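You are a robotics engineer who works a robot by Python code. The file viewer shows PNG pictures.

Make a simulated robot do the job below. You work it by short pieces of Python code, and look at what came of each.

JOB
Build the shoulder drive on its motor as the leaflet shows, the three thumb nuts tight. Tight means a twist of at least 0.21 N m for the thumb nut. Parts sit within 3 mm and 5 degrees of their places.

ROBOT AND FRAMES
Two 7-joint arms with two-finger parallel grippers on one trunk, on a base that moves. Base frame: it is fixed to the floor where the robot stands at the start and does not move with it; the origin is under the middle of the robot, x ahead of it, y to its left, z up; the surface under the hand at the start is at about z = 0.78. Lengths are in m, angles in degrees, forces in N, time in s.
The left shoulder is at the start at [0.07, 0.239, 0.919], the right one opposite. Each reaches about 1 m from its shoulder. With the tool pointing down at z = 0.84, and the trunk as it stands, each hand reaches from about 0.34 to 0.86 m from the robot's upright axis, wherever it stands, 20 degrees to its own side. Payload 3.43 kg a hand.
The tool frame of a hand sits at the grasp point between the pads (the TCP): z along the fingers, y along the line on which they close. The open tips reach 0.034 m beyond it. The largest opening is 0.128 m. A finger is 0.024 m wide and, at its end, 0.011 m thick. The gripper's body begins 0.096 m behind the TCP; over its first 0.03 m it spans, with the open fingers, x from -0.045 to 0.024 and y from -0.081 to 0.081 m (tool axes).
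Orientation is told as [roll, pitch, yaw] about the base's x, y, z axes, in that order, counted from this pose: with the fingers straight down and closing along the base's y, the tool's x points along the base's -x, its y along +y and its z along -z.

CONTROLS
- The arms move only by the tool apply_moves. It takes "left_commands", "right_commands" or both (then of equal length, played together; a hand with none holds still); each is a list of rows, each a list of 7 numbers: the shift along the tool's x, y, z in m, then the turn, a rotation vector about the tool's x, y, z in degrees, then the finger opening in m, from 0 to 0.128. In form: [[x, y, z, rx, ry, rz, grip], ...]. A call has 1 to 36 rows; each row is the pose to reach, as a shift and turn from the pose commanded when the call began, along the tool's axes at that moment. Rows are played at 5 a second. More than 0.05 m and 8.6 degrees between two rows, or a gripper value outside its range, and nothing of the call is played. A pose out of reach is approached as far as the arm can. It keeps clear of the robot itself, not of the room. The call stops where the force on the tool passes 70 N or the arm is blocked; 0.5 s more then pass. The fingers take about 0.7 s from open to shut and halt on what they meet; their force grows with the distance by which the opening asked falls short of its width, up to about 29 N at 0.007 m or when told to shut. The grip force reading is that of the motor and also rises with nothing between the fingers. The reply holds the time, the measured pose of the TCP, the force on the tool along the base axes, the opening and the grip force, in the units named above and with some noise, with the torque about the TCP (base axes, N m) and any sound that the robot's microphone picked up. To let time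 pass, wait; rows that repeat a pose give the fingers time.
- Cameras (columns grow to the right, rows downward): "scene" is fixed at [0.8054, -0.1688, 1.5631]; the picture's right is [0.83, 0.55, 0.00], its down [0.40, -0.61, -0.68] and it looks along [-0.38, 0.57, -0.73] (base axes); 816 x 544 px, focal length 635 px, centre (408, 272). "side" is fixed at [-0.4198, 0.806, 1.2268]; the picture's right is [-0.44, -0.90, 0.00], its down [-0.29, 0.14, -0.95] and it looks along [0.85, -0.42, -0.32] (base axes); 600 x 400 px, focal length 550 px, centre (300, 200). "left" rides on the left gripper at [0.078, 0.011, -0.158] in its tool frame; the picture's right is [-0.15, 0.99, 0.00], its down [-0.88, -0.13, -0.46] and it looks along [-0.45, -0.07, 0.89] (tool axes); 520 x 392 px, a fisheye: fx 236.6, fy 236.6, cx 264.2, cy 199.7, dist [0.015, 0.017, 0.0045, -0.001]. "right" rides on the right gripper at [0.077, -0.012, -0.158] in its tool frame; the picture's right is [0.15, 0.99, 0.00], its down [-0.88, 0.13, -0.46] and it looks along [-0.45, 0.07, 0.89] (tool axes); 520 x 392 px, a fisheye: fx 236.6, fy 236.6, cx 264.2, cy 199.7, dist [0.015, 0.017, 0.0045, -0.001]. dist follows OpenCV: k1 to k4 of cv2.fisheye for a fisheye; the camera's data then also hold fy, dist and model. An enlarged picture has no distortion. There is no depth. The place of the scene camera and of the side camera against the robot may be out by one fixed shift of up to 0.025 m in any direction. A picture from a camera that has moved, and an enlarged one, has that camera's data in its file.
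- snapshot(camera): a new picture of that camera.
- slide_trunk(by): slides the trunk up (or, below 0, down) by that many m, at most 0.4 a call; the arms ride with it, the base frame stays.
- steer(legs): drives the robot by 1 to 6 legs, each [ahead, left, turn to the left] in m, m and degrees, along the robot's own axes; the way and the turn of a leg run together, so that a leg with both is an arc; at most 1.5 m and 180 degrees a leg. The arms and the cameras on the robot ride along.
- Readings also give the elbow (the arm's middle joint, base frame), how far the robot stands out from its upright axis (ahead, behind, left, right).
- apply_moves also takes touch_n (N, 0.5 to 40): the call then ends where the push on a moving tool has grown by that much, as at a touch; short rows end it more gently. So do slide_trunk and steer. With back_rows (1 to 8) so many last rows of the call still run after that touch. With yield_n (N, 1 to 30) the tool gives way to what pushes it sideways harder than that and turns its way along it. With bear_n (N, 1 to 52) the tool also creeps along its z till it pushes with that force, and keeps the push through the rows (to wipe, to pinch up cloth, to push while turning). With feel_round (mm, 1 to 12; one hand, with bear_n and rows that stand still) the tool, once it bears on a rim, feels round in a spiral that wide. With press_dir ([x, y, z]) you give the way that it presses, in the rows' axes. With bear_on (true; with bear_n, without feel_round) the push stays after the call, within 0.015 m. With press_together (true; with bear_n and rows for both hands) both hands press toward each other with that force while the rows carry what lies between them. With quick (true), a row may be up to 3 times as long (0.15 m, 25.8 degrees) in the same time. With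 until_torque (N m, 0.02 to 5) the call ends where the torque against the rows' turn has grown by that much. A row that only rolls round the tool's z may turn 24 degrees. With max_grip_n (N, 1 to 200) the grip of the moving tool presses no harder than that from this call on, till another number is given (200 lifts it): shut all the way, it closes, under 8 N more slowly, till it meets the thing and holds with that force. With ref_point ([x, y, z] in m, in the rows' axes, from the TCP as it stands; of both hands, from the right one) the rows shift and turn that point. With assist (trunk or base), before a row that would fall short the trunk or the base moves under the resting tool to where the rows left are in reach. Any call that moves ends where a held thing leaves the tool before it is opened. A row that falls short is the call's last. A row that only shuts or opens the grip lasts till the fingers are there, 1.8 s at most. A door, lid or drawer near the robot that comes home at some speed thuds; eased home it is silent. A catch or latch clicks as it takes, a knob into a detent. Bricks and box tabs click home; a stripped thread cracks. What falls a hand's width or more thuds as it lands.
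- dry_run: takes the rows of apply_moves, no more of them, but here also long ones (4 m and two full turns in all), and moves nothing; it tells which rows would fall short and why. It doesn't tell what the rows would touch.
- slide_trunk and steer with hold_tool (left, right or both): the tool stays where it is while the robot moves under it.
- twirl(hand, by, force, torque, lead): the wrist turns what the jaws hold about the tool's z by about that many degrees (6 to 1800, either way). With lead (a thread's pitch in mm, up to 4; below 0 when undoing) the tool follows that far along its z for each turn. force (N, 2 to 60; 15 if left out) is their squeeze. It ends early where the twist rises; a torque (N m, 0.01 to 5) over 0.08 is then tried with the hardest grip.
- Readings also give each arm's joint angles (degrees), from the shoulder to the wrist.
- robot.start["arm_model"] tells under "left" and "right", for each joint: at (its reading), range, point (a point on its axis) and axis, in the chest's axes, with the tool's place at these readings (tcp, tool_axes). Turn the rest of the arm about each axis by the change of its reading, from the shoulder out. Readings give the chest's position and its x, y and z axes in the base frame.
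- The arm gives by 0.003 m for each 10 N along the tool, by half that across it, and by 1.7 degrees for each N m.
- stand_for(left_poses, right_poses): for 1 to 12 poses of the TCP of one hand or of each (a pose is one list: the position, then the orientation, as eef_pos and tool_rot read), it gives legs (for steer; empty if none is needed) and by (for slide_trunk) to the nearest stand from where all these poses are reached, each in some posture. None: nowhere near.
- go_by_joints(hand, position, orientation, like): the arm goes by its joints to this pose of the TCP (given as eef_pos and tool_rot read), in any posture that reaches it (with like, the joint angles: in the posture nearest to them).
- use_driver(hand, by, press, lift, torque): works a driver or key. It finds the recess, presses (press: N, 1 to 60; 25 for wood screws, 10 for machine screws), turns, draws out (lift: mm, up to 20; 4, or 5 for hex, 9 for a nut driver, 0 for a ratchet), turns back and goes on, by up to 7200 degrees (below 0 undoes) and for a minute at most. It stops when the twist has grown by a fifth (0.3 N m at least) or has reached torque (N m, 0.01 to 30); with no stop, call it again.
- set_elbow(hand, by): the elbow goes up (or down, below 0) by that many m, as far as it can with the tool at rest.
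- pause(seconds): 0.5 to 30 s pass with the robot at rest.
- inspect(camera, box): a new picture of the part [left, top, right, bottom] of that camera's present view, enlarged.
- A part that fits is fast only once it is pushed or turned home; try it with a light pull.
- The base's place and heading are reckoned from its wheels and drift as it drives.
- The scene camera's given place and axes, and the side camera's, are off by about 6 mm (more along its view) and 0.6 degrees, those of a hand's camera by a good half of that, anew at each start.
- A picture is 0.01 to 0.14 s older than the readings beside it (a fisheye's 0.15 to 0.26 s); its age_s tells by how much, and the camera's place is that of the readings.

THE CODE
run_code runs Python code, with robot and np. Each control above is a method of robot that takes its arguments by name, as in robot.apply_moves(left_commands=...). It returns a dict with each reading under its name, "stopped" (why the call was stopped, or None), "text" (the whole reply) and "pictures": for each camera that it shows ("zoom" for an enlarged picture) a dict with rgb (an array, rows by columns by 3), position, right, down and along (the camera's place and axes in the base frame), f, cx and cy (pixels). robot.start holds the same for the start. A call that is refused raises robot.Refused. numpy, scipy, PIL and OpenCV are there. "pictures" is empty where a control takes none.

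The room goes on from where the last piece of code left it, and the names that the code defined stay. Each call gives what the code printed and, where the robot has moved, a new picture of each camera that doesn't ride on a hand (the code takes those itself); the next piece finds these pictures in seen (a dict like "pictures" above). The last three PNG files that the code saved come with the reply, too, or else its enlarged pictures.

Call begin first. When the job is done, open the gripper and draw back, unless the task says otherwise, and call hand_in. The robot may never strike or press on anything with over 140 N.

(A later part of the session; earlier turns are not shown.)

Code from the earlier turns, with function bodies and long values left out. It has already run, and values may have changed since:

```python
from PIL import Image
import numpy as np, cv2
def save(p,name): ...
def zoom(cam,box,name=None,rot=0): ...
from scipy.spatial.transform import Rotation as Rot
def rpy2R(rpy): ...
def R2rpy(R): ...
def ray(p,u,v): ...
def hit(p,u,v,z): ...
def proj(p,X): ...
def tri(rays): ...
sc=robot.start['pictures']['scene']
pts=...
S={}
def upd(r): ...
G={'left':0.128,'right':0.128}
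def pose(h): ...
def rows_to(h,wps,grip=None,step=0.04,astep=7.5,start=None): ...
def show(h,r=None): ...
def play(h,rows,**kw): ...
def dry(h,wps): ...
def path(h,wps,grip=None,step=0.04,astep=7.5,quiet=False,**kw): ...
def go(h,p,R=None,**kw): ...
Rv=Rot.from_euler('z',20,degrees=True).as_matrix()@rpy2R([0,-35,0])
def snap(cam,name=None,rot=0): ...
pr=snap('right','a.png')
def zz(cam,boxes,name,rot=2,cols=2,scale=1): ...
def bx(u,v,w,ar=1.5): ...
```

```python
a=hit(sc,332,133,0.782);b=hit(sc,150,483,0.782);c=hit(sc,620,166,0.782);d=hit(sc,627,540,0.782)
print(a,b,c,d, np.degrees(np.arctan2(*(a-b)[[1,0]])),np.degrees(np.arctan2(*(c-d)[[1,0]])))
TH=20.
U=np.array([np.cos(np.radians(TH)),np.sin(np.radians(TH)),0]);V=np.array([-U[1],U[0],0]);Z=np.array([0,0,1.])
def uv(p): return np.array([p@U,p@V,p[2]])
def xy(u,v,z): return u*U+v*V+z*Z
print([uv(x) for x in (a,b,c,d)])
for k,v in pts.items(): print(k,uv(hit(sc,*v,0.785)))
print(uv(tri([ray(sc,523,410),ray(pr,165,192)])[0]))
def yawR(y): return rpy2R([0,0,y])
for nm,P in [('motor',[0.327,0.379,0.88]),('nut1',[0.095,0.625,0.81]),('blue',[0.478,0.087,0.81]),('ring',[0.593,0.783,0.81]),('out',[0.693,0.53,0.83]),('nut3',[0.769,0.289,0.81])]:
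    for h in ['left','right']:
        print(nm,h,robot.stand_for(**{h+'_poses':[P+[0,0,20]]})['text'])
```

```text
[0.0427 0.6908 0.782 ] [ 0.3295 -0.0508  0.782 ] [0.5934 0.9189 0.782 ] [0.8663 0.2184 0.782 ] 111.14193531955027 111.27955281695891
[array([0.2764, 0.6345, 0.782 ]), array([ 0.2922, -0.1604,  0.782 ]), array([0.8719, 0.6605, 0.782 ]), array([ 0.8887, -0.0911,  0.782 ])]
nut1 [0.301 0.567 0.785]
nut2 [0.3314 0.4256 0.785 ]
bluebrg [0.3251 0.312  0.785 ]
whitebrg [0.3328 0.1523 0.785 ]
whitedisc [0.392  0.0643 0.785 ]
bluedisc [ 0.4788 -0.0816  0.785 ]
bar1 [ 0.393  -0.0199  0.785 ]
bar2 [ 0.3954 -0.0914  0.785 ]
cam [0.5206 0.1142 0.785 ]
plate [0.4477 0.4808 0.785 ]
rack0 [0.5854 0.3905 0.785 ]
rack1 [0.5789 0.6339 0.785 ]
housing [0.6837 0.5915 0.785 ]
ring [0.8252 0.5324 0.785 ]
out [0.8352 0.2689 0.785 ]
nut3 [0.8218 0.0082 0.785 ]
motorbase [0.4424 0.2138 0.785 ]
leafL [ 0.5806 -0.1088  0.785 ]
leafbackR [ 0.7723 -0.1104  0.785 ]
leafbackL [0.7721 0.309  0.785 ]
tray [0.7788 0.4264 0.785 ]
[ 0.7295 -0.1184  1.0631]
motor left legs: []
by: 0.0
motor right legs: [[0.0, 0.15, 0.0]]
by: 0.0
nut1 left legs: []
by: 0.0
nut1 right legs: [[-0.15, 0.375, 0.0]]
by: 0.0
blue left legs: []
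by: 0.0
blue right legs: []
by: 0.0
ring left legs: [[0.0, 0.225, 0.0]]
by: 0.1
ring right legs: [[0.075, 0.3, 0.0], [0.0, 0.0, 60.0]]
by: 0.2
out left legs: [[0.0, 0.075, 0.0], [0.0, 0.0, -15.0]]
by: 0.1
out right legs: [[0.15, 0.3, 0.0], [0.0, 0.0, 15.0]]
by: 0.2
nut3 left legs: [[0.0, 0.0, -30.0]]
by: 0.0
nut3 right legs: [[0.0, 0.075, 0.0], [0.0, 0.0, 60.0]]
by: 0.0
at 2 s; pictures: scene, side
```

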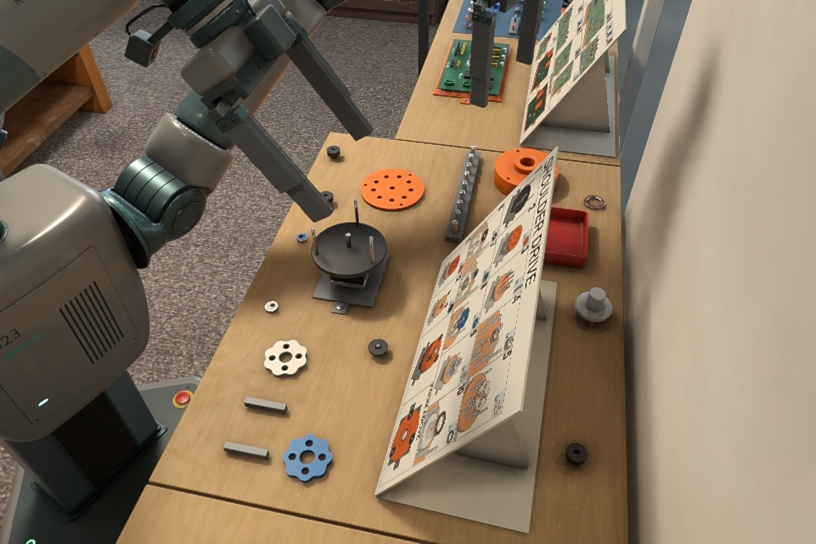

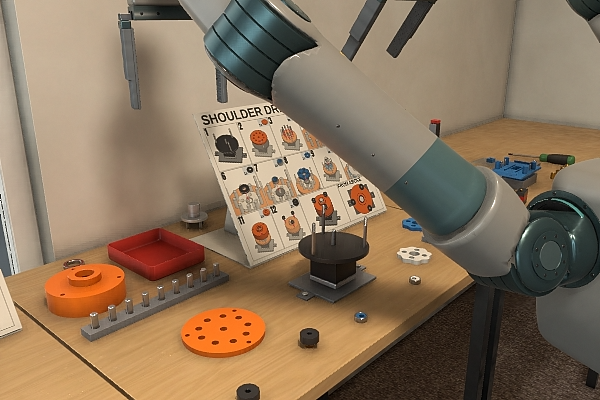

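```python
r=upd(robot.slide_trunk(by=0.2)); print(r['text'])
go('right',[0.36,-0.10,1.25],yawR(0))
snap('right','a.png');snap('left','b.png')
```

```text
clock: 5.0
left_eef_pos: [0.4713, 0.5792, 1.3133]
left_tool_rot: [-0.1, 0.2, 0.1]
left_wrist_force: [-0.4, 0.4, -0.9]
left_moment: [0.02, 0.02, 0.01]
left_opening: 0.128
left_grip_force: 0.0
left_joint angles: [165.2, 49.8, -146.4, 66.4, 123.1, -115.4, 1.3]
left_elbow: [0.1673, 0.5544, 1.3918]
right_eef_pos: [0.4507, 0.2191, 1.3724]
right_tool_rot: [0.1, -34.9, 20.2]
right_wrist_force: [-0.2, -0.1, -0.7]
right_moment: [-0.04, 0.0, 0.0]
right_opening: 0.1279
right_grip_force: 0.2
right_joint angles: [145.5, -7.1, -81.8, 73.2, 111.0, -89.5, 67.3]
right_elbow: [0.3029, -0.1532, 1.4685]
trunk travel left (down, up): [-0.6, 0.34]
robot x, y, heading: [-0.0014, 0.0001, 0.0]
stands out: [0.517, 0.299, 0.66, 0.304]
chest position: [0.0037, 0.0029, 1.1173]
chest axes: [[1.0, 0.0, -0.0029], [0.0, 1.0, -0.0026], [0.0029, 0.0026, 1.0]]
right pos [ 0.3564 -0.1003  1.2483] rot [0.0, -0.1, 0.0] F [-0.4, 1.1, 0.6] M [0.0, 0.02, 0.0] open 0.1279 gf 0.1 stop None
at 8 s; pictures: scene, side, a.png, b.png
```

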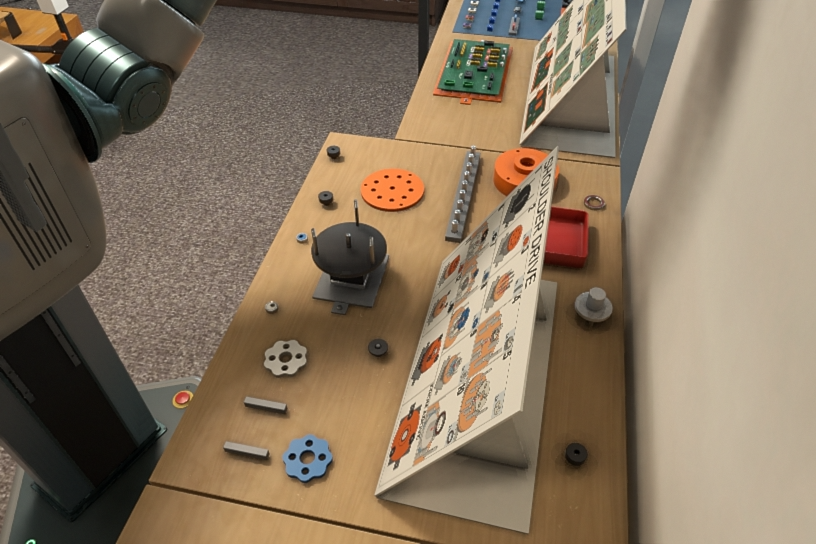

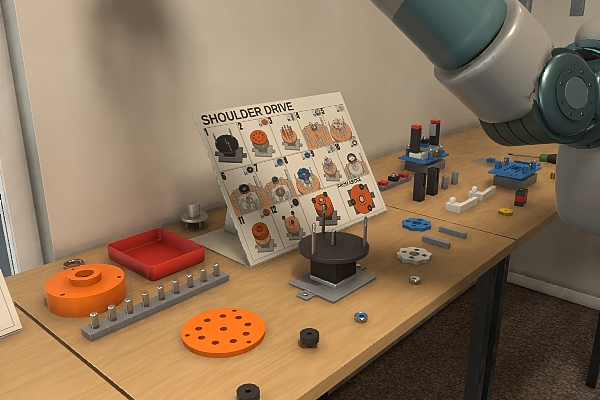

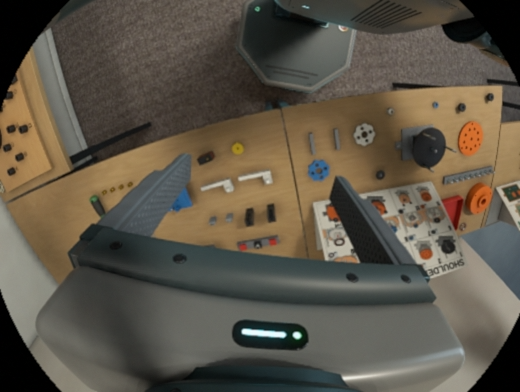

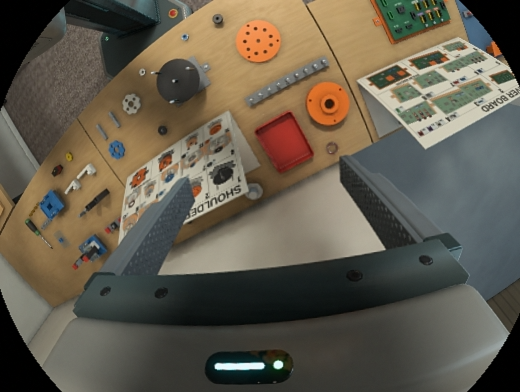

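```python
TH=21.2
U=np.array([np.cos(np.radians(TH)),np.sin(np.radians(TH)),0]);V=np.array([-U[1],U[0],0])
d=0.21*V-0.0*U
r=upd(robot.steer(legs=[[float(d[0]),float(d[1]),0],[0,0,TH]])); print(r['text'])
snap('right','a.png');snap('left','b.png')
```

```text
clock: 11.4
left_eef_pos: [0.1551, 0.9103, 1.3124]
left_tool_rot: [-0.1, 0.1, 21.1]
left_wrist_force: [-0.4, -0.1, 0.1]
left_moment: [0.01, -0.05, 0.01]
left_opening: 0.128
left_grip_force: 0.1
left_joint angles: [165.1, 50.0, -146.5, 66.4, 123.0, -115.3, 1.2]
left_elbow: [-0.1187, 0.781, 1.3916]
right_eef_pos: [0.2923, 0.2358, 1.2486]
right_tool_rot: [-0.1, -0.2, 21.2]
right_wrist_force: [0.6, -0.2, 0.5]
right_moment: [-0.02, 0.0, 0.01]
right_opening: 0.1279
right_grip_force: 0.1
right_joint angles: [137.1, 30.6, -83.2, 113.1, 139.9, -99.6, 89.6]
right_elbow: [0.3875, -0.0766, 1.4014]
trunk travel left (down, up): [-0.6, 0.34]
robot x, y, heading: [-0.0776, 0.2017, 21.2]
stands out: [0.517, 0.299, 0.66, 0.497]
chest position: [-0.0732, 0.2037, 1.1183]
chest axes: [[0.9331, 0.3596, -0.0028], [-0.3596, 0.9331, -0.0015], [0.002, 0.0024, 1.0]]
at 11 s; pictures: scene, side, a.png, b.png
```

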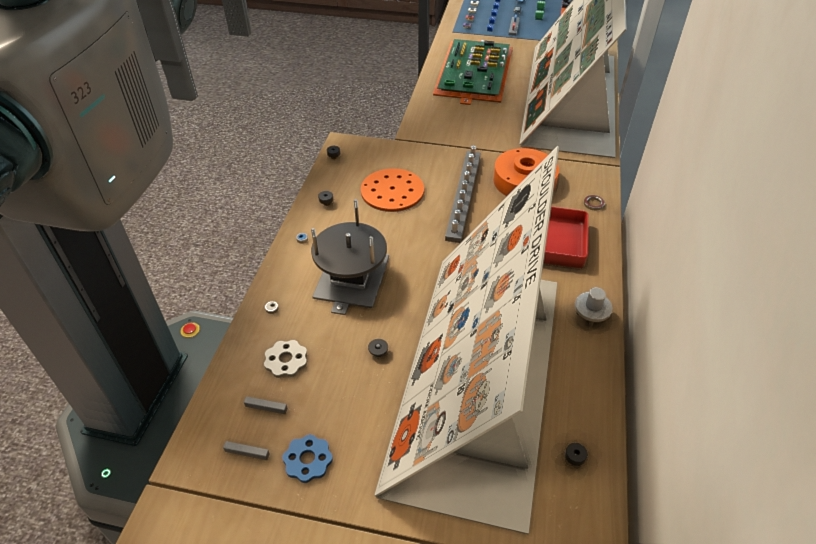

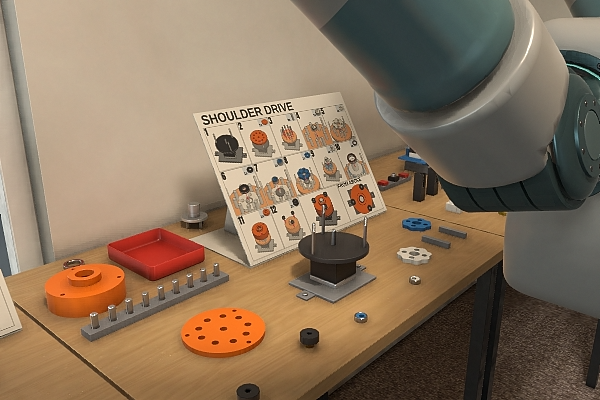

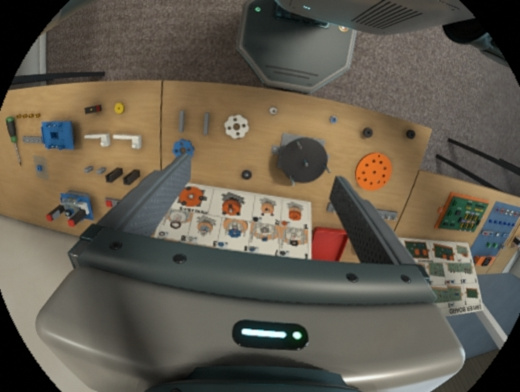

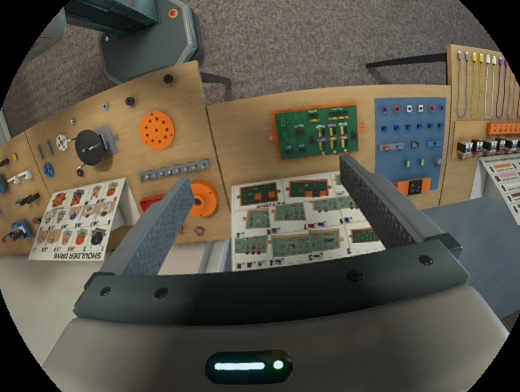

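```python
W=Rot.from_euler('z',-TH,degrees=True).as_matrix()   # base->table
def pose(h): return W@np.array(S[h+'_eef_pos'],float),W@rpy2R(S[h+'_tool_rot'])
def show(h,r=None):
    p,R=pose(h)
    print(h,'pos',p,'rpy',R2rpy(R).round(1),'F',(W@np.array(S[h+'_wrist_force'])).round(1),'M',(W@np.array(S[h+'_moment'])).round(2),'open',S[h+'_opening'],'gf',S[h+'_grip_force'],'stop',S.get('stopped'))
def conv(p,cam):
    q=dict(p)
    for k in ('position','right','down','along'): q[k]=W@np.array(p[k],float)
    q['cam']=cam; q['rgb']=np.asarray(p['rgb']).astype(np.uint8)
    if cam in('left','right'): q['tool']=pose(cam)
    return q
def snap(cam,name=None,rot=0):
    p=conv(robot.snapshot(camera=cam)['pictures'][cam],cam)
    if name: Image.fromarray(np.rot90(p['rgb'],rot)).save(name)
    return p
def zoom(cam,box,name=None,rot=0):
    p=conv(robot.inspect(camera=cam,box=[int(round(b)) for b in box])['pictures']['zoom'],cam)
    if name: Image.fromarray(np.rot90(p['rgb'],rot)).save(name)
    return p
AM=robot.start['arm_model']
def fk(h,q):
    m=AM[h]; R=np.eye(3); t=np.zeros(3); P=[];A=[]
    for i in range(7):
        a=np.array(m['axis'][i]);a=a/np.linalg.norm(a);p=np.array(m['point'][i])
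        P.append(R@p+t);A.append(R@a)
        Ri=Rot.from_rotvec(a*np.radians(q[i]-m['at'][i])).as_matrix()
        t=t+R@(p-Ri@p);R=R@Ri
    C=W@np.array(S['chest axes']).T; c=W@np.array(S['chest position'])
    return C@(R@np.array(m['tcp'])+t)+c, C@R@np.array(m['tool_axes']).T, np.array([C@p+c for p in P]), np.array([C@a for a in A])
for h in G:
    f=fk(h,S[h+'_joint angles']); print(f[0],pose(h)[0],R2rpy(f[1]),f[2][3],W@S[h+'_elbow'])
from scipy.optimize import least_squares
def ik(h,p,R,q0,wq=1e-3,elbow=None):
    rg=np.array(AM[h]['range']);mid=rg.mean(1);half=(rg[:,1]-rg[:,0])/2
    def res(q):
        f=fk(h,q); r=[(f[0]-p)*100,Rot.from_matrix(f[1].T@R).as_rotvec()*20,0.05*((q-mid)/half)**3]
        return np.concatenate(r)
    s=least_squares(res,np.clip(q0,rg[:,0]+1,rg[:,1]-1),bounds=(rg[:,0],rg[:,1]))
    f=fk(h,s.x); return s.x,np.linalg.norm(f[0]-p),f[2][3]
rng=np.random.default_rng(0)
for h in G:
  rg=np.array(AM[h]['range'])
  for k in range(8):
    q,e,el=ik(h,np.array([0.44,0.235,0.9]),yawR(0),rng.uniform(rg[:,0],rg[:,1])*0.7)
    print(h,q.round(0),round(e,4),el)
```

```text
[0.4716 0.7906 1.3151] [0.4738 0.7926 1.3124] [-0.053   0.0277 -0.1153] [0.1743 0.7702 1.3914] [0.1718 0.7711 1.3916]
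[0.3559 0.1118 1.2486] [0.3578 0.1141 1.2486] [ 0.0582 -0.2594 -0.1624] [ 0.331  -0.2158  1.4034] [ 0.3336 -0.2115  1.4014]
left [ 103.   19. -101.  123.   96.  -78.  103.] 0.0 [0.4797 0.564  1.2031]
left [128. -23. 147. 133. -95. -77. -89.] 0.1388 [0.4046 0.302  1.3459]
left [128. -23. 147. 133. -95. -77. -89.] 0.1388 [0.4046 0.302  1.3459]
left [ 103.   19. -101.  123.   96.  -78.  103.] 0.0 [0.4797 0.564  1.2031]
left [   4.  -21.   -1.  144. -164.  115.  172.] 0.0849 [0.1335 0.2977 0.7232]
left [   3.  -23.  -34.  140.  -38. -115.    3.] 0.073 [0.1235 0.2699 0.7339]
left [ 103.   19. -102.  123.  -83.   77.  -78.] 0.0 [0.4787 0.563  1.2091]
left [ 103.   19. -102.  123.  -83.   77.  -78.] 0.0 [0.4787 0.563  1.2091]
right [ 102.   13. -100.  119.   97.  -78.  104.] 0.0 [ 0.4876 -0.0929  1.2038]
right [ 102.   13. -100.  119.   97.  -78.  104.] 0.0 [ 0.4876 -0.0929  1.2038]
right [ 102.   13. -100.  119.   97.  -78.  104.] 0.0 [ 0.4876 -0.0929  1.2038]
right [ 104.   13. -102.  119.  -82.   76.  -76.] 0.0 [ 0.4862 -0.0913  1.2115]
right [ 102.   13. -100.  119.   97.  -78.  104.] 0.0 [ 0.4876 -0.0929  1.2038]
right [  74.  -23.  147.    2.  164. -115.   19.] 0.3042 [0.4516 0.1253 0.9846]
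right [126. -23. 147. 132.  86.  81.  90.] 0.1667 [0.412  0.1253 1.3341]
right [  84.  -23.  147.    2.   46.  115. -156.] 0.2108 [0.4691 0.1252 1.0526]
at 11 s; pictures: none, as the robot has not moved
```

```python
def gj(h,p,R,like=None):
    kw={}
    if like is not None: kw['like']=[float(x) for x in like]
    r=upd(robot.go_by_joints(hand=h,position=[float(x) for x in W.T@np.array(p)],orientation=[float(x) for x in R2rpy(W.T@R)],**kw)); show(h); print(S[h+'_joint angles'],W@S[h+'_elbow']); return r
go('right',[0.42,-0.12,1.2],yawR(0))
q,e,el=ik('left',np.array([0.48,0.47,1.0]),yawR(0),[103,19,-101,123,96,-78,103]);print(q,e,el)
gj('left',[0.48,0.47,1.0],yawR(0),q)
pl=snap('left','a.png')
```

```text
right pos [ 0.4198 -0.1201  1.1968] rpy [ 0.1 -0.1 -0.1] F [0.4 0.6 0.5] M [ 0.01 -0.01 -0.03] open 0.1279 gf 0.0 stop None
[ 113.8772   53.1248 -100.2687  124.0557  106.8158  -89.526    69.714 ] 3.835010507655453e-07 [0.3339 0.7749 1.2294]
left pos [0.4805 0.4695 1.    ] rpy [-0.2 -0.1 -0.2] F [ 0.4  0.1 -0.7] M [0.02 0.02 0.01] open 0.128 gf 0.0 stop None
[112.0, 53.4, -97.5, 124.6, 106.4, -90.9, 70.4] [0.3351 0.7794 1.2223]
at 17 s; pictures: scene, side, a.png
```

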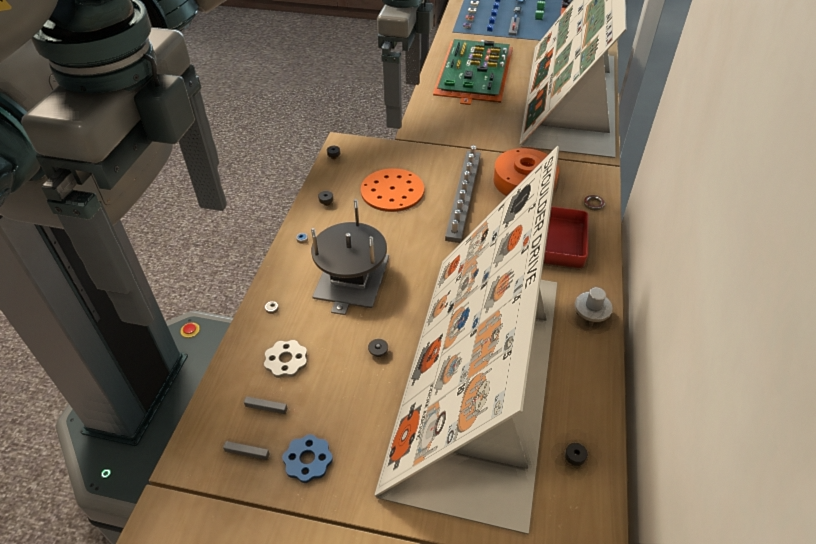

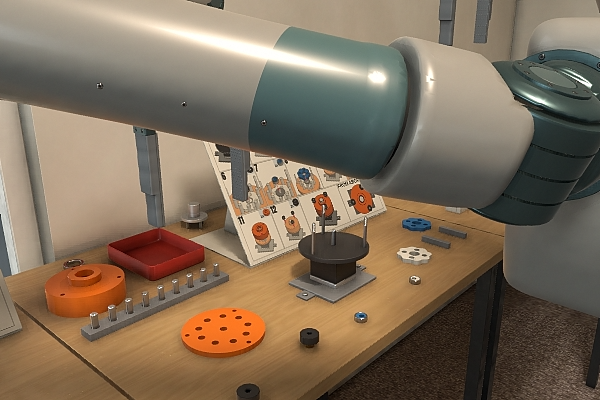

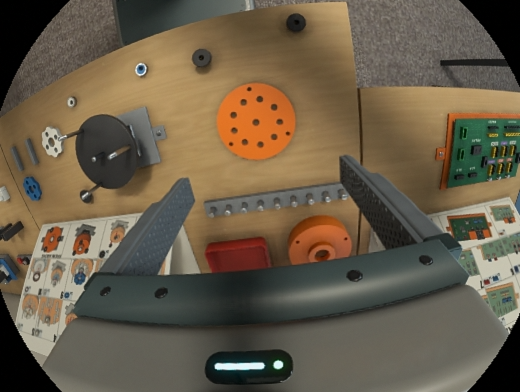

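```python
def look(cam,X,rad,name=None,rot=0):
    p=snap(cam) if cam in G else FIX[cam]
    X=np.array(X,float); d=X-p['position']; d/=np.linalg.norm(d)
    e1=np.cross(d,[0.3,0.2,0.9]);e1/=np.linalg.norm(e1);e2=np.cross(d,e1)
    t=np.linspace(0,2*np.pi,16); q=proj(p,X+rad*(np.outer(np.cos(t),e1)+np.outer(np.sin(t),e2)))
    c=proj(p,X); w=np.abs(q-c).max(); H,Wd=p['rgb'].shape[:2]
    w=max(w,8); w=min(w,c[0],c[1],Wd-c[0],H-c[1])
    return zoom(cam,[c[0]-w,c[1]-w,c[0]+w,c[1]+w],name,rot)
FIX={'scene':conv(robot.start['pictures']['scene'],'scene'),'side':conv(robot.start['pictures']['side'],'side')}
def ortho(p,c,half,n=600):
    # top view at height c[2]; picture up = +u, picture left = +v
    s=np.linspace(half,-half,n); Uu,Vv=np.meshgrid(s,s,indexing='ij')
    X=np.stack([c[0]+Uu,c[1]+Vv,np.full_like(Uu,c[2])],-1); q=proj(p,X).astype(np.float32)
    return cv2.remap(p['rgb'],q[...,0]-PX,q[...,1]-PX,cv2.INTER_CUBIC)
PX=0.5
def o2w(c,half,n,col,row): return np.array([c[0]+half-2*half*row/(n-1),c[1]+half-2*half*col/(n-1),c[2]])
Xp=hit(pl,256,121,0.788);print(Xp)
cal=[]
def calshot(h,lst):
    upd(robot.pause(seconds=0.6)); p=look(h,Xp,0.062); lst.append(p); return p
p=calshot('left',cal);print({k:v for k,v in p.items() if k!='rgb'})
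for P,rpy in [([0.46,0.47,0.88],[0,0,0]),([0.46,0.47,0.88],[0,0,45]),([0.46,0.47,0.88],[0,0,90]),([0.46,0.47,0.88],[0,0,-45]),([0.46,0.47,0.90],[0,0,-80])]:
    go('left',P,rpy2R(rpy)); print(S['left_joint angles']); calshot('left',cal)
def tile(ims,name,cols=3):
    ims=list(ims)
    h=max(i.shape[0] for i in ims);w=max(i.shape[1] for i in ims)
    ims=[np.pad(i,((0,h-i.shape[0]),(0,w-i.shape[1]),(0,0))) for i in ims]
    cols=min(cols,len(ims))
    while len(ims)%cols: ims.append(np.zeros_like(ims[0]))
    Image.fromarray(np.vstack([np.hstack(ims[i:i+cols]) for i in range(0,len(ims),cols)])).save(name)
tile([ortho(p,Xp,0.065,450) for p in cal],'a.png')
```

```text
[0.452  0.4618 0.788 ]
{'position': array([0.4018, 0.4828, 1.1575]), 'right': array([ 0.1498,  0.9887, -0.0013]), 'down': array([ 0.8799, -0.1328,  0.4561]), 'along': array([ 0.4508, -0.0694, -0.8899]), 'f': 1358.9, 'cx': 312.6, 'cy': 744.1, 'age_s': 0.245, 'cam': 'left', 'tool': (array([0.4804, 0.4695, 1.0001]), array([[-1.    ,  0.0035,  0.0017],
       [ 0.0035,  1.    , -0.0035],
       [-0.0017, -0.0035, -1.    ]]))}
left pos [0.4598 0.4694 0.878 ] rpy [0.1 0.1 0.3] F [ 0.5  0.5 -0.1] M [ 0.01 -0.01  0.  ] open 0.128 gf 0.1 stop None
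[99.3, 54.9, -103.5, 131.1, 90.2, -82.3, 76.0]
left pos [0.4598 0.4724 0.8812] rpy [ 0.4  0.  45.1] F [-0.9  0.5 -0.8] M [-0.01  0.    0.  ] open 0.128 gf 0.1 stop None
[99.2, 55.0, -103.0, 130.9, 90.4, -82.7, 120.6]
left pos [0.4599 0.4691 0.8795] rpy [ 0.   0.  89.8] F [ 0.8 -0.2  0.3] M [ 0.03 -0.01  0.  ] open 0.128 gf 0.1 stop None
[99.4, 54.8, -103.1, 131.1, 90.4, -82.3, 165.6]
left pos [0.4608 0.4694 0.8812] rpy [ -0.   -0.1 -44.7] F [0.1 0.2 0.8] M [-0.01 -0.04  0.04] open 0.128 gf 0.1 stop None
[98.5, 55.0, -102.2, 131.0, 90.0, -82.8, 31.0]
left pos [0.4589 0.4716 0.9001] rpy [  0.4   0.  -80.5] F [ 0.1 -0.8  0.2] M [-0.03 -0.02 -0.01] open 0.128 gf 0.1 stop None
[100.4, 55.5, -100.8, 131.6, 92.3, -84.2, -4.8]
at 31 s; pictures: scene, side, a.png
```

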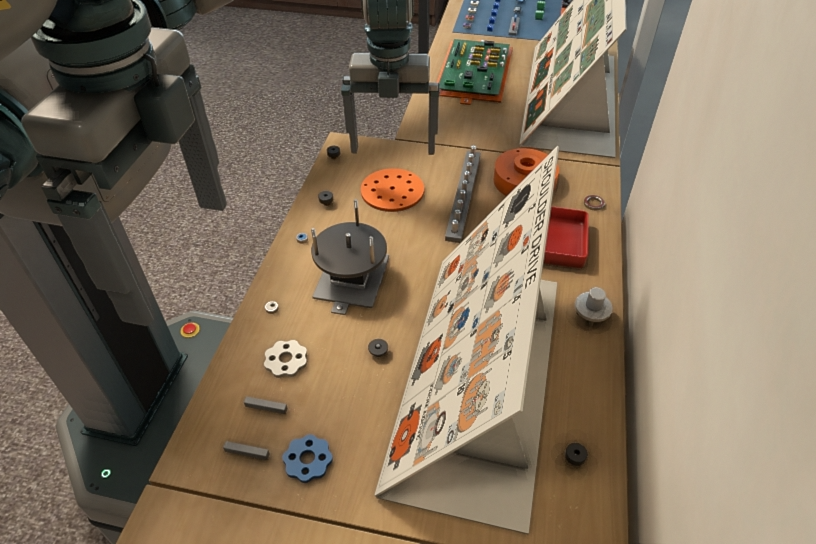

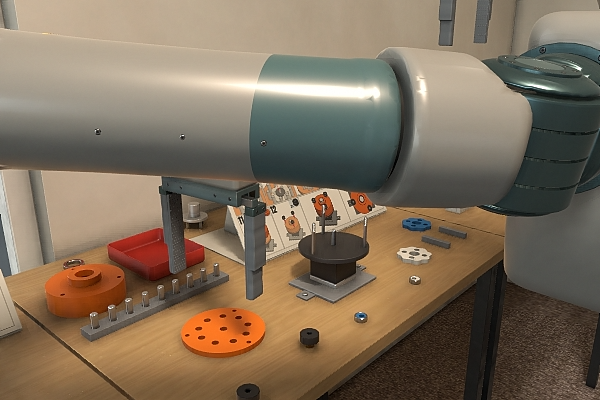

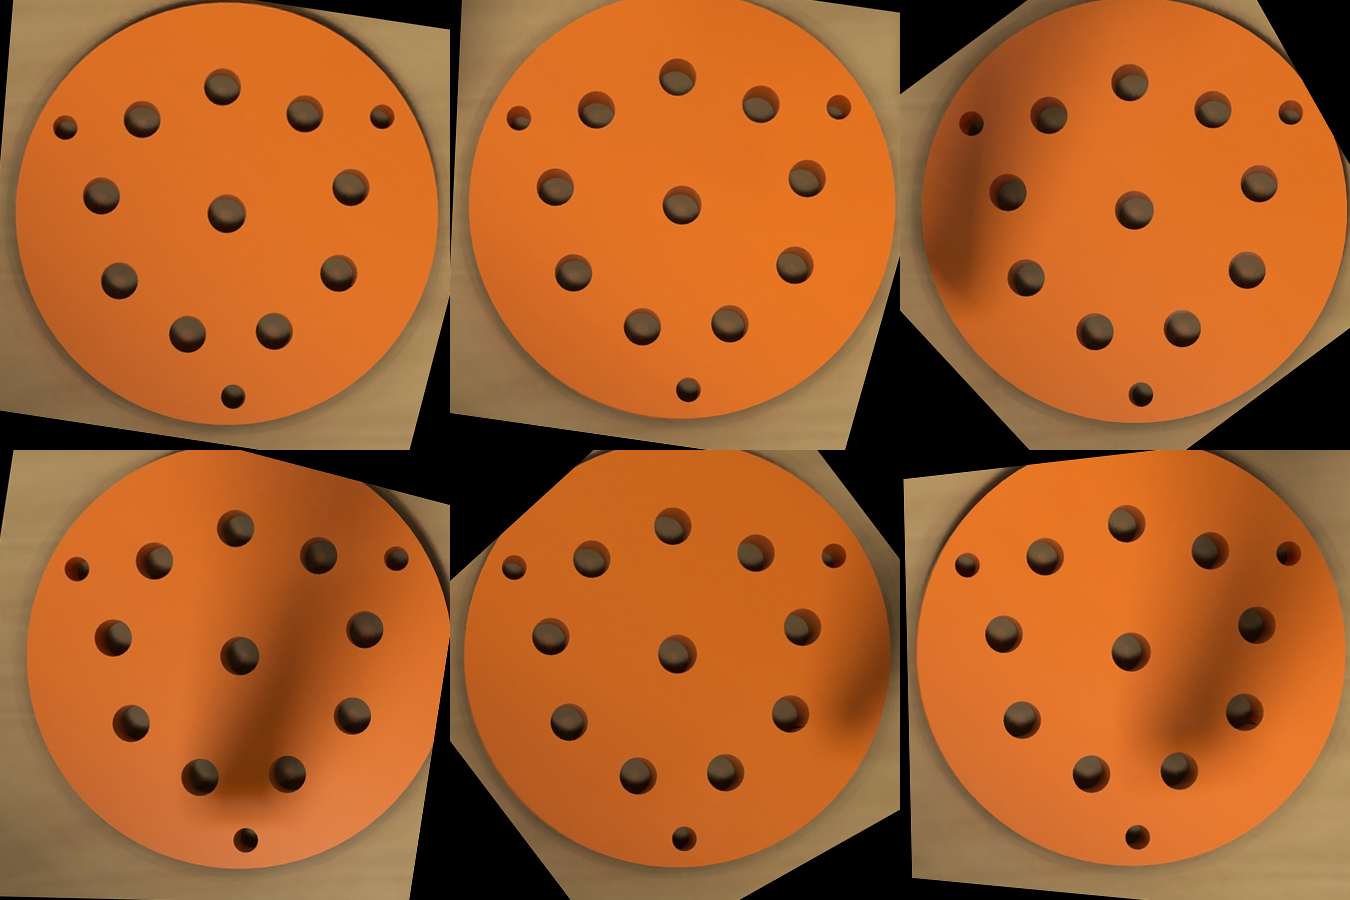

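```python
from scipy.ndimage import map_coordinates, gaussian_filter1d, label, center_of_mass
def samp(p,X):
    q=proj(p,X); 
    if 'fl' not in p: p['fl']=p['rgb'].astype(np.float32)
    return np.stack([map_coordinates(p['fl'][...,k],[q[...,1]-PX,q[...,0]-PX],order=1,mode='nearest') for k in range(3)],-1)
def fitc(P,r0=None,c0=None,fs=1e-4):
    c0=P.mean(0) if c0 is None else c0
    if r0 is None:
        s=least_squares(lambda x:np.linalg.norm(P-x[:2],axis=1)-x[2],[*c0,np.linalg.norm(P-c0,axis=1).mean()],loss='cauchy',f_scale=fs,x_scale=1e-3); return s.x[:2],s.x[2],np.median(np.abs(s.fun))
    s=least_squares(lambda x:np.linalg.norm(P-x,axis=1)-r0,c0,loss='cauchy',f_scale=fs,x_scale=1e-3); return s.x,r0,np.median(np.abs(s.fun))
def rim(p,c,r,w=0.0015,mode='outer',thr=0.06,angs=None,it=2,fixr=False,ret=False):
    c=np.array(c,float); r0=r
    angs=np.linspace(0,2*np.pi,72,endpoint=False) if angs is None else np.radians(angs)
    for k in range(it):
        rs=np.arange(r-w,r+w,5e-5)
        X=c+np.stack([np.outer(np.cos(angs),rs),np.outer(np.sin(angs),rs),np.zeros((len(angs),len(rs)))],-1)
        I=np.log(samp(p,X)+12); g=np.linalg.norm(gaussian_filter1d(I,3,axis=1,order=1),axis=-1)*10
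        P=[]
        for a,gi in zip(angs,g):
            pk=[j for j in range(2,len(rs)-2) if gi[j]>=gi[j-1] and gi[j]>gi[j+1] and gi[j]>thr and gi[j]>0.15*gi.max()]
            if not pk: continue
            j=pk[-1] if mode=='outer' else pk[0] if mode=='inner' else max(pk,key=lambda j:gi[j])
            P.append(c[:2]+rs[j]*np.array([np.cos(a),np.sin(a)]))
        P=np.array(P); cc,r,e=fitc(P,r0 if fixr else None,c[:2]); c[:2]=cc; w=max(w*0.6,0.0006)
    return (c,r,e,P) if ret else (c,r,e)
def platemodel(x):  # u,v,z,ang,Rp,Rs
    a=np.radians(x[3]); L=[[0,0]]+[[x[4]*np.cos(a+k*2*np.pi/9),x[4]*np.sin(a+k*2*np.pi/9)] for k in range(9)]+[[x[5]*np.cos(a+np.pi/3+k*2*np.pi/3),x[5]*np.sin(a+np.pi/3+k*2*np.pi/3)] for k in range(3)]
    return np.array([[x[0]+l[0],x[1]+l[1],x[2]] for l in L])
def plateholes(p,c,ang,Rp=0.0367,Rs=0.053):
    im=ortho(p,c,0.012,120).astype(float); m=im[...,0]<0.6*np.median(im[...,0]); lb,n=label(m); k=np.argmax(np.bincount(lb.ravel())[1:])+1
    cy,cx=center_of_mass(lb==k); c0=o2w(c,0.012,120,cx,cy); c0=rim(p,c0,0.0054,0.002,thr=0.12)[0]
    M=platemodel([*c0,ang,Rp,Rs]); out=[rim(p,m,0.0053 if i<10 else 0.0035,0.0015,thr=0.12) for i,m in enumerate(M)]
    return np.array([o[0] for o in out]),np.array([o[1] for o in out]),np.array([o[2] for o in out])
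for p in cal:
    H,rr,e=plateholes(p,Xp,2.0); p['uvs']=proj(p,H); print(H[0],(rr*1e3).round(2),e.max().round(5),np.linalg.norm(H[1:]-H[0],axis=1).round(4)[[0,3,6,9,10,11]])
```

```text
[0.4556 0.4612 0.788 ] [5.78 5.57 5.58 5.55 5.55 5.28 5.52 5.54 5.57 5.58 3.46 3.45 3.74] 9e-05 [0.0368 0.0368 0.0368 0.053  0.0533 0.053 ]
[0.4581 0.4597 0.788 ] [5.86 5.91 5.61 5.62 5.61 5.59 5.6  5.64 5.67 5.91 3.72 3.69 3.76] 0.00013 [0.0367 0.0371 0.0371 0.0532 0.0536 0.0529]
[0.4566 0.4591 0.788 ] [5.84 5.85 5.59 5.57 5.58 5.52 5.35 5.54 5.59 5.63 3.48 3.5  3.78] 0.0001 [0.0367 0.037  0.037  0.0533 0.0537 0.0535]
[0.4577 0.4574 0.788 ] [5.78 5.55 5.55 5.57 5.54 5.53 5.57 5.36 5.56 5.55 3.46 3.47 3.51] 0.0001 [0.037  0.037  0.0369 0.0534 0.0536 0.0532]
[0.4583 0.4609 0.788 ] [5.87 5.67 5.65 5.61 5.59 5.57 5.58 5.64 5.88 5.9  3.79 3.51 3.75] 0.00011 [0.0372 0.0371 0.0369 0.0537 0.0537 0.0528]
[0.4589 0.4599 0.788 ] [5.83 5.65 5.64 5.55 5.56 5.37 5.56 5.6  5.72 5.62 3.71 3.5  3.52] 0.00015 [0.0372 0.0372 0.037  0.0537 0.0539 0.0536]
at 31 s; pictures: none, as the robot has not moved
```

```python
def rim(p,c,r,w=0.0015,mode='outer',thr=0.06,angs=None,it=2,fixr=False,ret=False,sign=None,ch=None,rel=0.15):
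    c=np.array(c,float); r0=r
    angs=np.linspace(0,2*np.pi,72,endpoint=False) if angs is None else np.radians(angs)
    for k in range(it):
        rs=np.arange(r-w,r+w,4e-5)
        X=c+np.stack([np.outer(np.cos(angs),rs),np.outer(np.sin(angs),rs),np.zeros((len(angs),len(rs)))],-1)
        I=samp(p,X); g=gaussian_filter1d(I,3,axis=1,order=1)*10/(I.mean()+20)
        if sign is None: g=np.linalg.norm(g,axis=-1)
        else: g=sign*(g@np.array([1,1,1.] if ch is None else ch))/np.linalg.norm([1,1,1.] if ch is None else ch)
        P=[]
        for a,gi in zip(angs,g):
            pk=[j for j in range(2,len(rs)-2) if gi[j]>=gi[j-1] and gi[j]>gi[j+1] and gi[j]>thr and gi[j]>rel*gi.max()]
            if not pk: continue
            j=pk[-1] if mode=='outer' else pk[0] if mode=='inner' else max(pk,key=lambda j:gi[j])
            P.append(c[:2]+rs[j]*np.array([np.cos(a),np.sin(a)]))
        P=np.array(P); cc,r,e=fitc(P,r0 if fixr else None,c[:2]); c[:2]=cc; w=max(w*0.6,0.0006)
    return (c,r,e,P) if ret else (c,r,e)
def plateholes(p,c,ang,Rp=0.0368,Rs=0.053):
    im=ortho(p,c,0.012,120).astype(float); m=im[...,0]<0.6*np.median(im[...,0]); lb,n=label(m); k=np.argmax(np.bincount(lb.ravel())[1:])+1
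    cy,cx=center_of_mass(lb==k); c0=o2w(c,0.012,120,cx,cy); kw=dict(thr=0.1,sign=1,ch=[1,.5,0],rel=0.25); c0=rim(p,c0,0.0054,0.002,**kw)[0]
    M=platemodel([*c0,ang,Rp,Rs]); out=[rim(p,m,0.0053 if i<10 else 0.0035,0.0015,**kw) for i,m in enumerate(M)]
    return np.array([o[0] for o in out]),np.array([o[1] for o in out]),np.array([o[2] for o in out])
for p in cal:
    H,rr,e=plateholes(p,Xp,2.0); p['uvs']=proj(p,H); print(H[0],(rr*1e3).round(2),e.max().round(5))
def corr(p,x):
    q=dict(p); C=np.stack([p['right'],p['down'],p['along']],1)
    q['position']=p['position']+C@x[:3]; C2=C@Rot.from_rotvec(x[3:6]).as_matrix()
    q['right'],q['down'],q['along']=C2.T; return q
def bundle(cal):
    def res(x):
        M=platemodel(x[6:12]); r=[]
        for i,p in enumerate(cal):
            d=x[12+6*i:18+6*i]; q=corr(corr(p,x[:6]),d); r.append((proj(q,M)-p['uvs']).ravel()/0.25); r.append(d[:3]/2e-4); r.append(d[3:]/7e-4)
        return np.concatenate(r)
    x0=np.r_[np.zeros(6),Xp,2,0.0368,0.053,np.zeros(6*len(cal))]
    s=least_squares(res,x0,x_scale=np.r_[[1e-3]*9,0.1,1e-3,1e-3,[1e-3]*(6*len(cal))],loss='soft_l1')
    cov=np.linalg.inv(s.jac.T@s.jac); print('cam',s.x[:6]*1e3,'plate',s.x[6:12],'\nsd',np.sqrt(np.diag(cov))[:12]*1e3,'rms',np.sqrt(np.mean(s.fun**2)));print((s.x[12:].reshape(-1,6)*1e3).round(2))
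    return s.x
xl=bundle(cal)
```

```text
[0.4553 0.4613 0.788 ] [5.55 5.33 5.33 5.33 5.33 5.32 5.33 5.33 5.33 5.33 3.5  3.5  3.51] 2e-05
[0.4577 0.4598 0.788 ] [5.62 5.39 5.39 5.39 5.39 5.38 5.39 5.39 5.39 5.39 3.54 3.54 3.55] 2e-05
[0.4563 0.4591 0.788 ] [5.6  5.38 5.37 5.38 5.38 5.38 5.37 5.38 5.37 5.37 3.53 3.54 3.54] 3e-05
[0.4575 0.4576 0.788 ] [5.61 5.37 5.37 5.37 5.38 5.38 5.38 5.37 5.37 5.37 3.53 3.54 3.54] 2e-05
[0.458  0.4611 0.788 ] [5.62 5.38 5.39 5.39 5.39 5.38 5.39 5.39 5.38 5.38 3.55 3.54 3.54] 2e-05
[0.4586 0.46   0.788 ] [5.64 5.41 5.41 5.41 5.41 5.41 5.4  5.41 5.41 5.42 3.56 3.55 3.56] 2e-05
cam [ -2.9329 -24.7671  56.2455   0.308   13.5993 -29.1954] plate [0.4586 0.4594 0.7329 3.8391 0.0361 0.0521] 
sd [   1.7697   22.814    44.7152    1.2651   10.9524   20.4126    0.3032    0.2102   50.1126 1322.9624    0.105     0.1518] rms 0.7141906685140187
[[ 0.03  0.18  0.05 -1.33  0.3  -0.35]
 [ 0.12 -0.41 -0.12  0.9   0.44 -0.1 ]
 [-0.35  0.06 -0.23 -0.07 -0.85  0.03]
 [ 0.09  0.17 -0.19 -0.22  0.63 -1.37]
 [-0.07  0.04  0.21 -0.37 -0.72  1.69]
 [ 0.03 -0.43  1.27  2.62 -0.07  0.43]]
at 31 s; pictures: none, as the robot has not moved
```

```python
L=[]
for i in range(6):
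    upd(robot.pause(seconds=0.5)); p=snap('left'); L.append(np.r_[pose('left')[0],R2rpy(pose('left')[1]),p['position'],p['along']])
print(np.array(L))
for P,rpy in [([0.46,0.47,0.90],[25,0,0]),([0.46,0.46,0.90],[-25,0,0]),([0.49,0.46,0.90],[0,-25,0]),([0.45,0.46,0.90],[0,20,0]),([0.46,0.46,0.84],[0,0,0])]:
    go('left',P,rpy2R(rpy)); print(S['left_joint angles']); calshot('left',cal)
tile([ortho(p,Xp,0.065,450) for p in cal[6:]],'a.png')
```

```text
[[  0.4591   0.4701   0.8998   0.4      0.     -80.4      0.4553   0.5494   1.0583   0.0177  -0.4581  -0.8887]
 [  0.4591   0.4701   0.8997   0.4      0.     -80.4      0.4553   0.5494   1.0583   0.0177  -0.4581  -0.8887]
 [  0.4591   0.4701   0.8997   0.4      0.     -80.4      0.4553   0.5494   1.0583   0.0177  -0.4581  -0.8887]
 [  0.4591   0.4702   0.8997   0.4      0.     -80.4      0.4553   0.5494   1.0583   0.0177  -0.4581  -0.8887]
 [  0.4591   0.4702   0.8997   0.4      0.     -80.4      0.4553   0.5494   1.0583   0.0177  -0.4581  -0.8887]
 [  0.4591   0.4701   0.8997   0.4      0.     -80.4      0.4553   0.5494   1.0583   0.0177  -0.4581  -0.8887]]
left pos [0.4593 0.4708 0.8983] rpy [25.1  0.1  0.1] F [ 0.1 -0.5 -1.1] M [-0.01  0.    0.02] open 0.128 gf 0.0 stop None
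[102.1, 39.0, -107.4, 129.7, 90.8, -101.5, 89.4]
left pos [0.4617 0.4594 0.9019] rpy [-25.4   0.1   0. ] F [ 0.6 -0.1  0. ] M [-0.01 -0.02 -0.02] open 0.128 gf 0.0 stop None
[92.3, 67.9, -94.3, 128.5, 102.4, -65.8, 57.6]
left pos [0.4905 0.4585 0.8989] rpy [  0.4 -24.9  -0.1] F [ 0.2 -0.6  0.4] M [-0.01 -0.01 -0.03] open 0.128 gf 0.1 stop None
[96.4, 56.1, -100.0, 143.1, 63.1, -83.9, 89.6]
left pos [0.4487 0.4605 0.9007] rpy [-0.1 19.5 -0.1] F [-0.  -0.6 -0.8] M [-0.01  0.03  0.  ] open 0.128 gf 0.0 stop None
[97.6, 50.0, -99.6, 118.9, 110.4, -91.5, 67.7]
left pos [0.4593 0.4609 0.8391] rpy [ 0.1  0.3 -0. ] F [0.2 0.7 0.5] M [-0.02  0.02  0.  ] open 0.128 gf 0.2 stop None
[93.1, 53.3, -102.9, 130.5, 84.7, -81.0, 77.5]
at 47 s; pictures: scene, side, a.png
```

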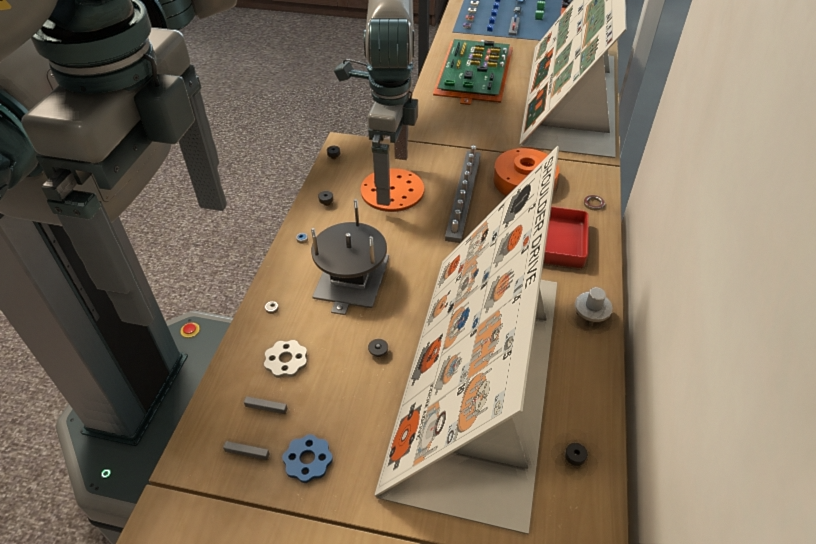

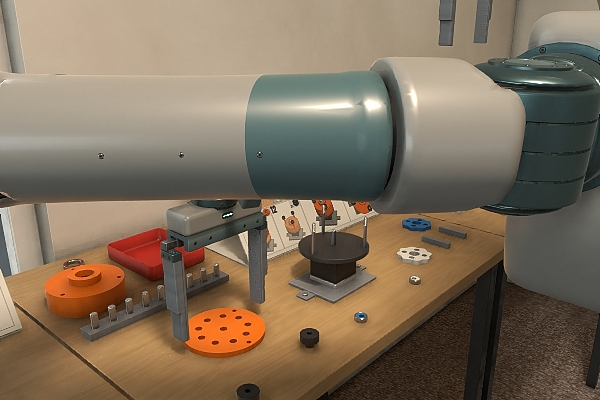

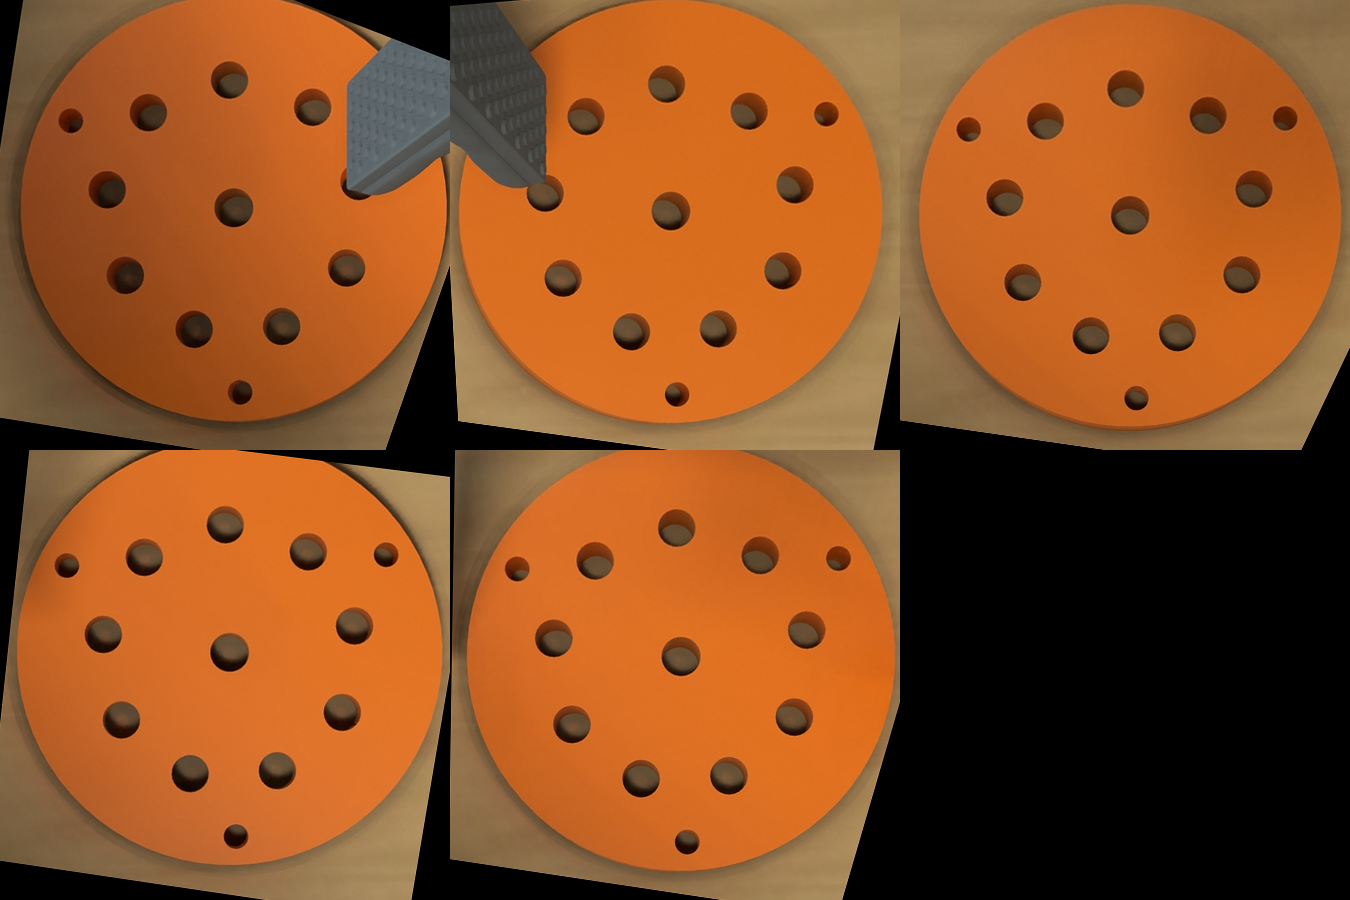

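```python
for p in cal[6:]:
    H,rr,e=plateholes(p,Xp,2.0); p['uvs']=proj(p,H); p['wt']=((e<5e-5)&(np.abs(rr-np.r_[5.58,[5.36]*9,[3.53]*3]*1e-3)<1.2e-4))*1.; print(H[0],p['wt'])
def bundle(cal,x00=None):
    def res(x):
        M=platemodel(x[6:12]); r=[x[:3]/0.005,x[3:6]/0.01]
        for i,p in enumerate(cal):
            d=x[12+6*i:18+6*i]; q=corr(corr(p,x[:6]),d); r.append(((proj(q,M)-p['uvs'])*p.get('wt',np.ones(13))[:,None]).ravel()/0.2); r.append(d[:3]/2e-4); r.append(d[3:]/7e-4)
        return np.concatenate(r)
    x0=np.r_[np.zeros(6),Xp,2,0.0368,0.053,np.zeros(6*len(cal))]
    s=least_squares(res,x0,x_scale=np.r_[[1e-3]*9,0.1,1e-3,1e-3,[1e-3]*(6*len(cal))],loss='soft_l1')
    cov=np.linalg.inv(s.jac.T@s.jac); print('cam',s.x[:6]*1e3,'plate',s.x[6:12],'\nsd',np.sqrt(np.diag(cov))[:12]*1e3,'rms',np.sqrt(np.mean(s.fun**2)));print((s.x[12:].reshape(-1,6)*1e3).round(2))
    return s.x
xl=bundle(cal)
for p in cal:
    q=corr(p,xl[:6]); H=np.array([hit(q,*w,xl[8]) for w in p['uvs']]); ok=p.get('wt',np.ones(13))>0
    M=platemodel(xl[6:12]); D=(H-M)[ok]; print((D.mean(0)*1e3).round(2),(D.std(0)*1e3).round(2))
```

```text
[0.457  0.4593 0.788 ] [1. 1. 1. 1. 1. 1. 1. 1. 1. 1. 1. 1. 0.]
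[0.456 0.463 0.788] [1. 1. 1. 1. 1. 1. 1. 1. 1. 1. 0. 1. 1.]
[0.4548 0.4604 0.788 ] [1. 1. 1. 1. 1. 1. 1. 1. 1. 1. 1. 1. 1.]
[0.4585 0.4605 0.788 ] [1. 1. 1. 1. 1. 1. 1. 1. 1. 1. 1. 1. 1.]
[0.4573 0.4601 0.788 ] [1. 1. 1. 1. 1. 1. 1. 1. 1. 1. 1. 1. 1.]
cam [-0.3103 -0.1482  7.8294  0.5251 -2.1533  0.5139] plate [0.4583 0.4595 0.7867 1.8925 0.0361 0.0522] 
sd [  0.2758   0.3635   0.5552   0.7389   1.1252   1.8408   0.2104   0.181    0.6199 116.9932   0.0785   0.1135] rms 0.7083025946113378
[[-0.21  0.22  0.06 -1.81 -0.67 -0.45]
 [ 0.2  -0.59 -0.11  0.89  0.55  0.28]
 [-0.17  0.11 -0.12 -0.22 -0.62  0.47]
 [ 0.15  0.23 -0.1  -0.25  0.89 -0.96]
 [-0.04 -0.02  0.28 -0.31 -0.58  2.29]
 [ 0.34 -0.37  1.4   2.45  0.37  1.01]
 [-0.47  0.01  0.15 -0.01 -0.41 -0.53]
 [-0.42  0.19  0.08 -0.91 -0.54 -0.65]
 [ 0.05  0.01 -1.1   0.19  0.18  0.19]
 [ 0.07 -0.09 -0.18  0.35  0.23  0.31]
 [ 0.17 -0.1   0.02  0.24  0.64 -0.76]]
[-0.81  0.66  0.  ] [0.02 0.02 0.  ]
[ 0.79 -0.48  0.  ] [0.03 0.03 0.  ]
[-0.32  0.15  0.  ] [0.03 0.04 0.  ]
[ 0.27 -0.33  0.  ] [0.05 0.04 0.  ]
[0.02 0.1  0.  ] [0.07 0.08 0.  ]
[-0.49 -0.9   0.  ] [0.19 0.2  0.  ]
[0.11 0.58 0.  ] [0.05 0.05 0.  ]
[-0.41  0.68  0.  ] [0.04 0.04 0.  ]
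[ 0.57 -0.16  0.  ] [0.09 0.09 0.  ]
[ 0.18 -0.17  0.  ] [0.02 0.02 0.  ]
[ 0.11 -0.29  0.  ] [0.03 0.03 0.  ]
at 47 s; pictures: none, as the robot has not moved
```

```python
CAL={'left':xl[:6].copy()}
_conv0=conv
def conv(p,cam):
    q=_conv0(p,cam)
    if cam in CAL: q['raw']={k:q[k] for k in('position','right','down','along')}; q=corr(q,CAL[cam])
    return q
def settle(t=1.0): return upd(robot.pause(seconds=t))
Xm=np.array([0.447,0.222,0.875])
mv=[]
path('left',[([0.46,0.46,0.99],yawR(0)),([0.47,0.225,0.99],yawR(0))]); settle()
mv.append(look('left',Xm,0.075)); m0=look('left',Xm,0.014)
for P,rpy in [([0.45,0.25,0.97],[30,0,0]),([0.45,0.2,0.97],[-30,0,0]),([0.48,0.22,0.97],[0,-20,0])]:
    go('left',P,rpy2R(rpy)); print(S['left_joint angles']); settle(); mv.append(look('left',Xm,0.075))
tile([p['rgb'] for p in mv]+[m0['rgb']],'a.png')
```

```text
left pos [0.4718 0.226  0.9907] rpy [0.2 0.  0.1] F [-0.2 -0.2 -0.3] M [ 0.01 -0.03  0.01] open 0.128 gf 0.2 stop None
left pos [0.4499 0.2485 0.9695] rpy [30.2 -0.2  0. ] F [ 0.2 -0.4 -0.1] M [-0.03  0.01  0.01] open 0.128 gf 0.1 stop None
[112.3, 4.2, -105.5, 110.5, 112.1, -99.9, 100.1]
left pos [0.4497 0.1997 0.971 ] rpy [-30.2   0.1   0. ] F [-0.8 -0.3  0.4] M [-0.02  0.02  0.01] open 0.128 gf 0.1 stop None
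[96.7, 32.8, -89.5, 128.3, 93.6, -59.7, 96.5]
left pos [0.481  0.221  0.9698] rpy [ -0.1 -20.1   0.2] F [0.7 1.1 0.6] M [0.03 0.01 0.01] open 0.128 gf 0.0 stop None
[111.1, 16.3, -99.8, 127.6, 84.7, -81.9, 112.0]
at 59 s; pictures: scene, side, a.png
```

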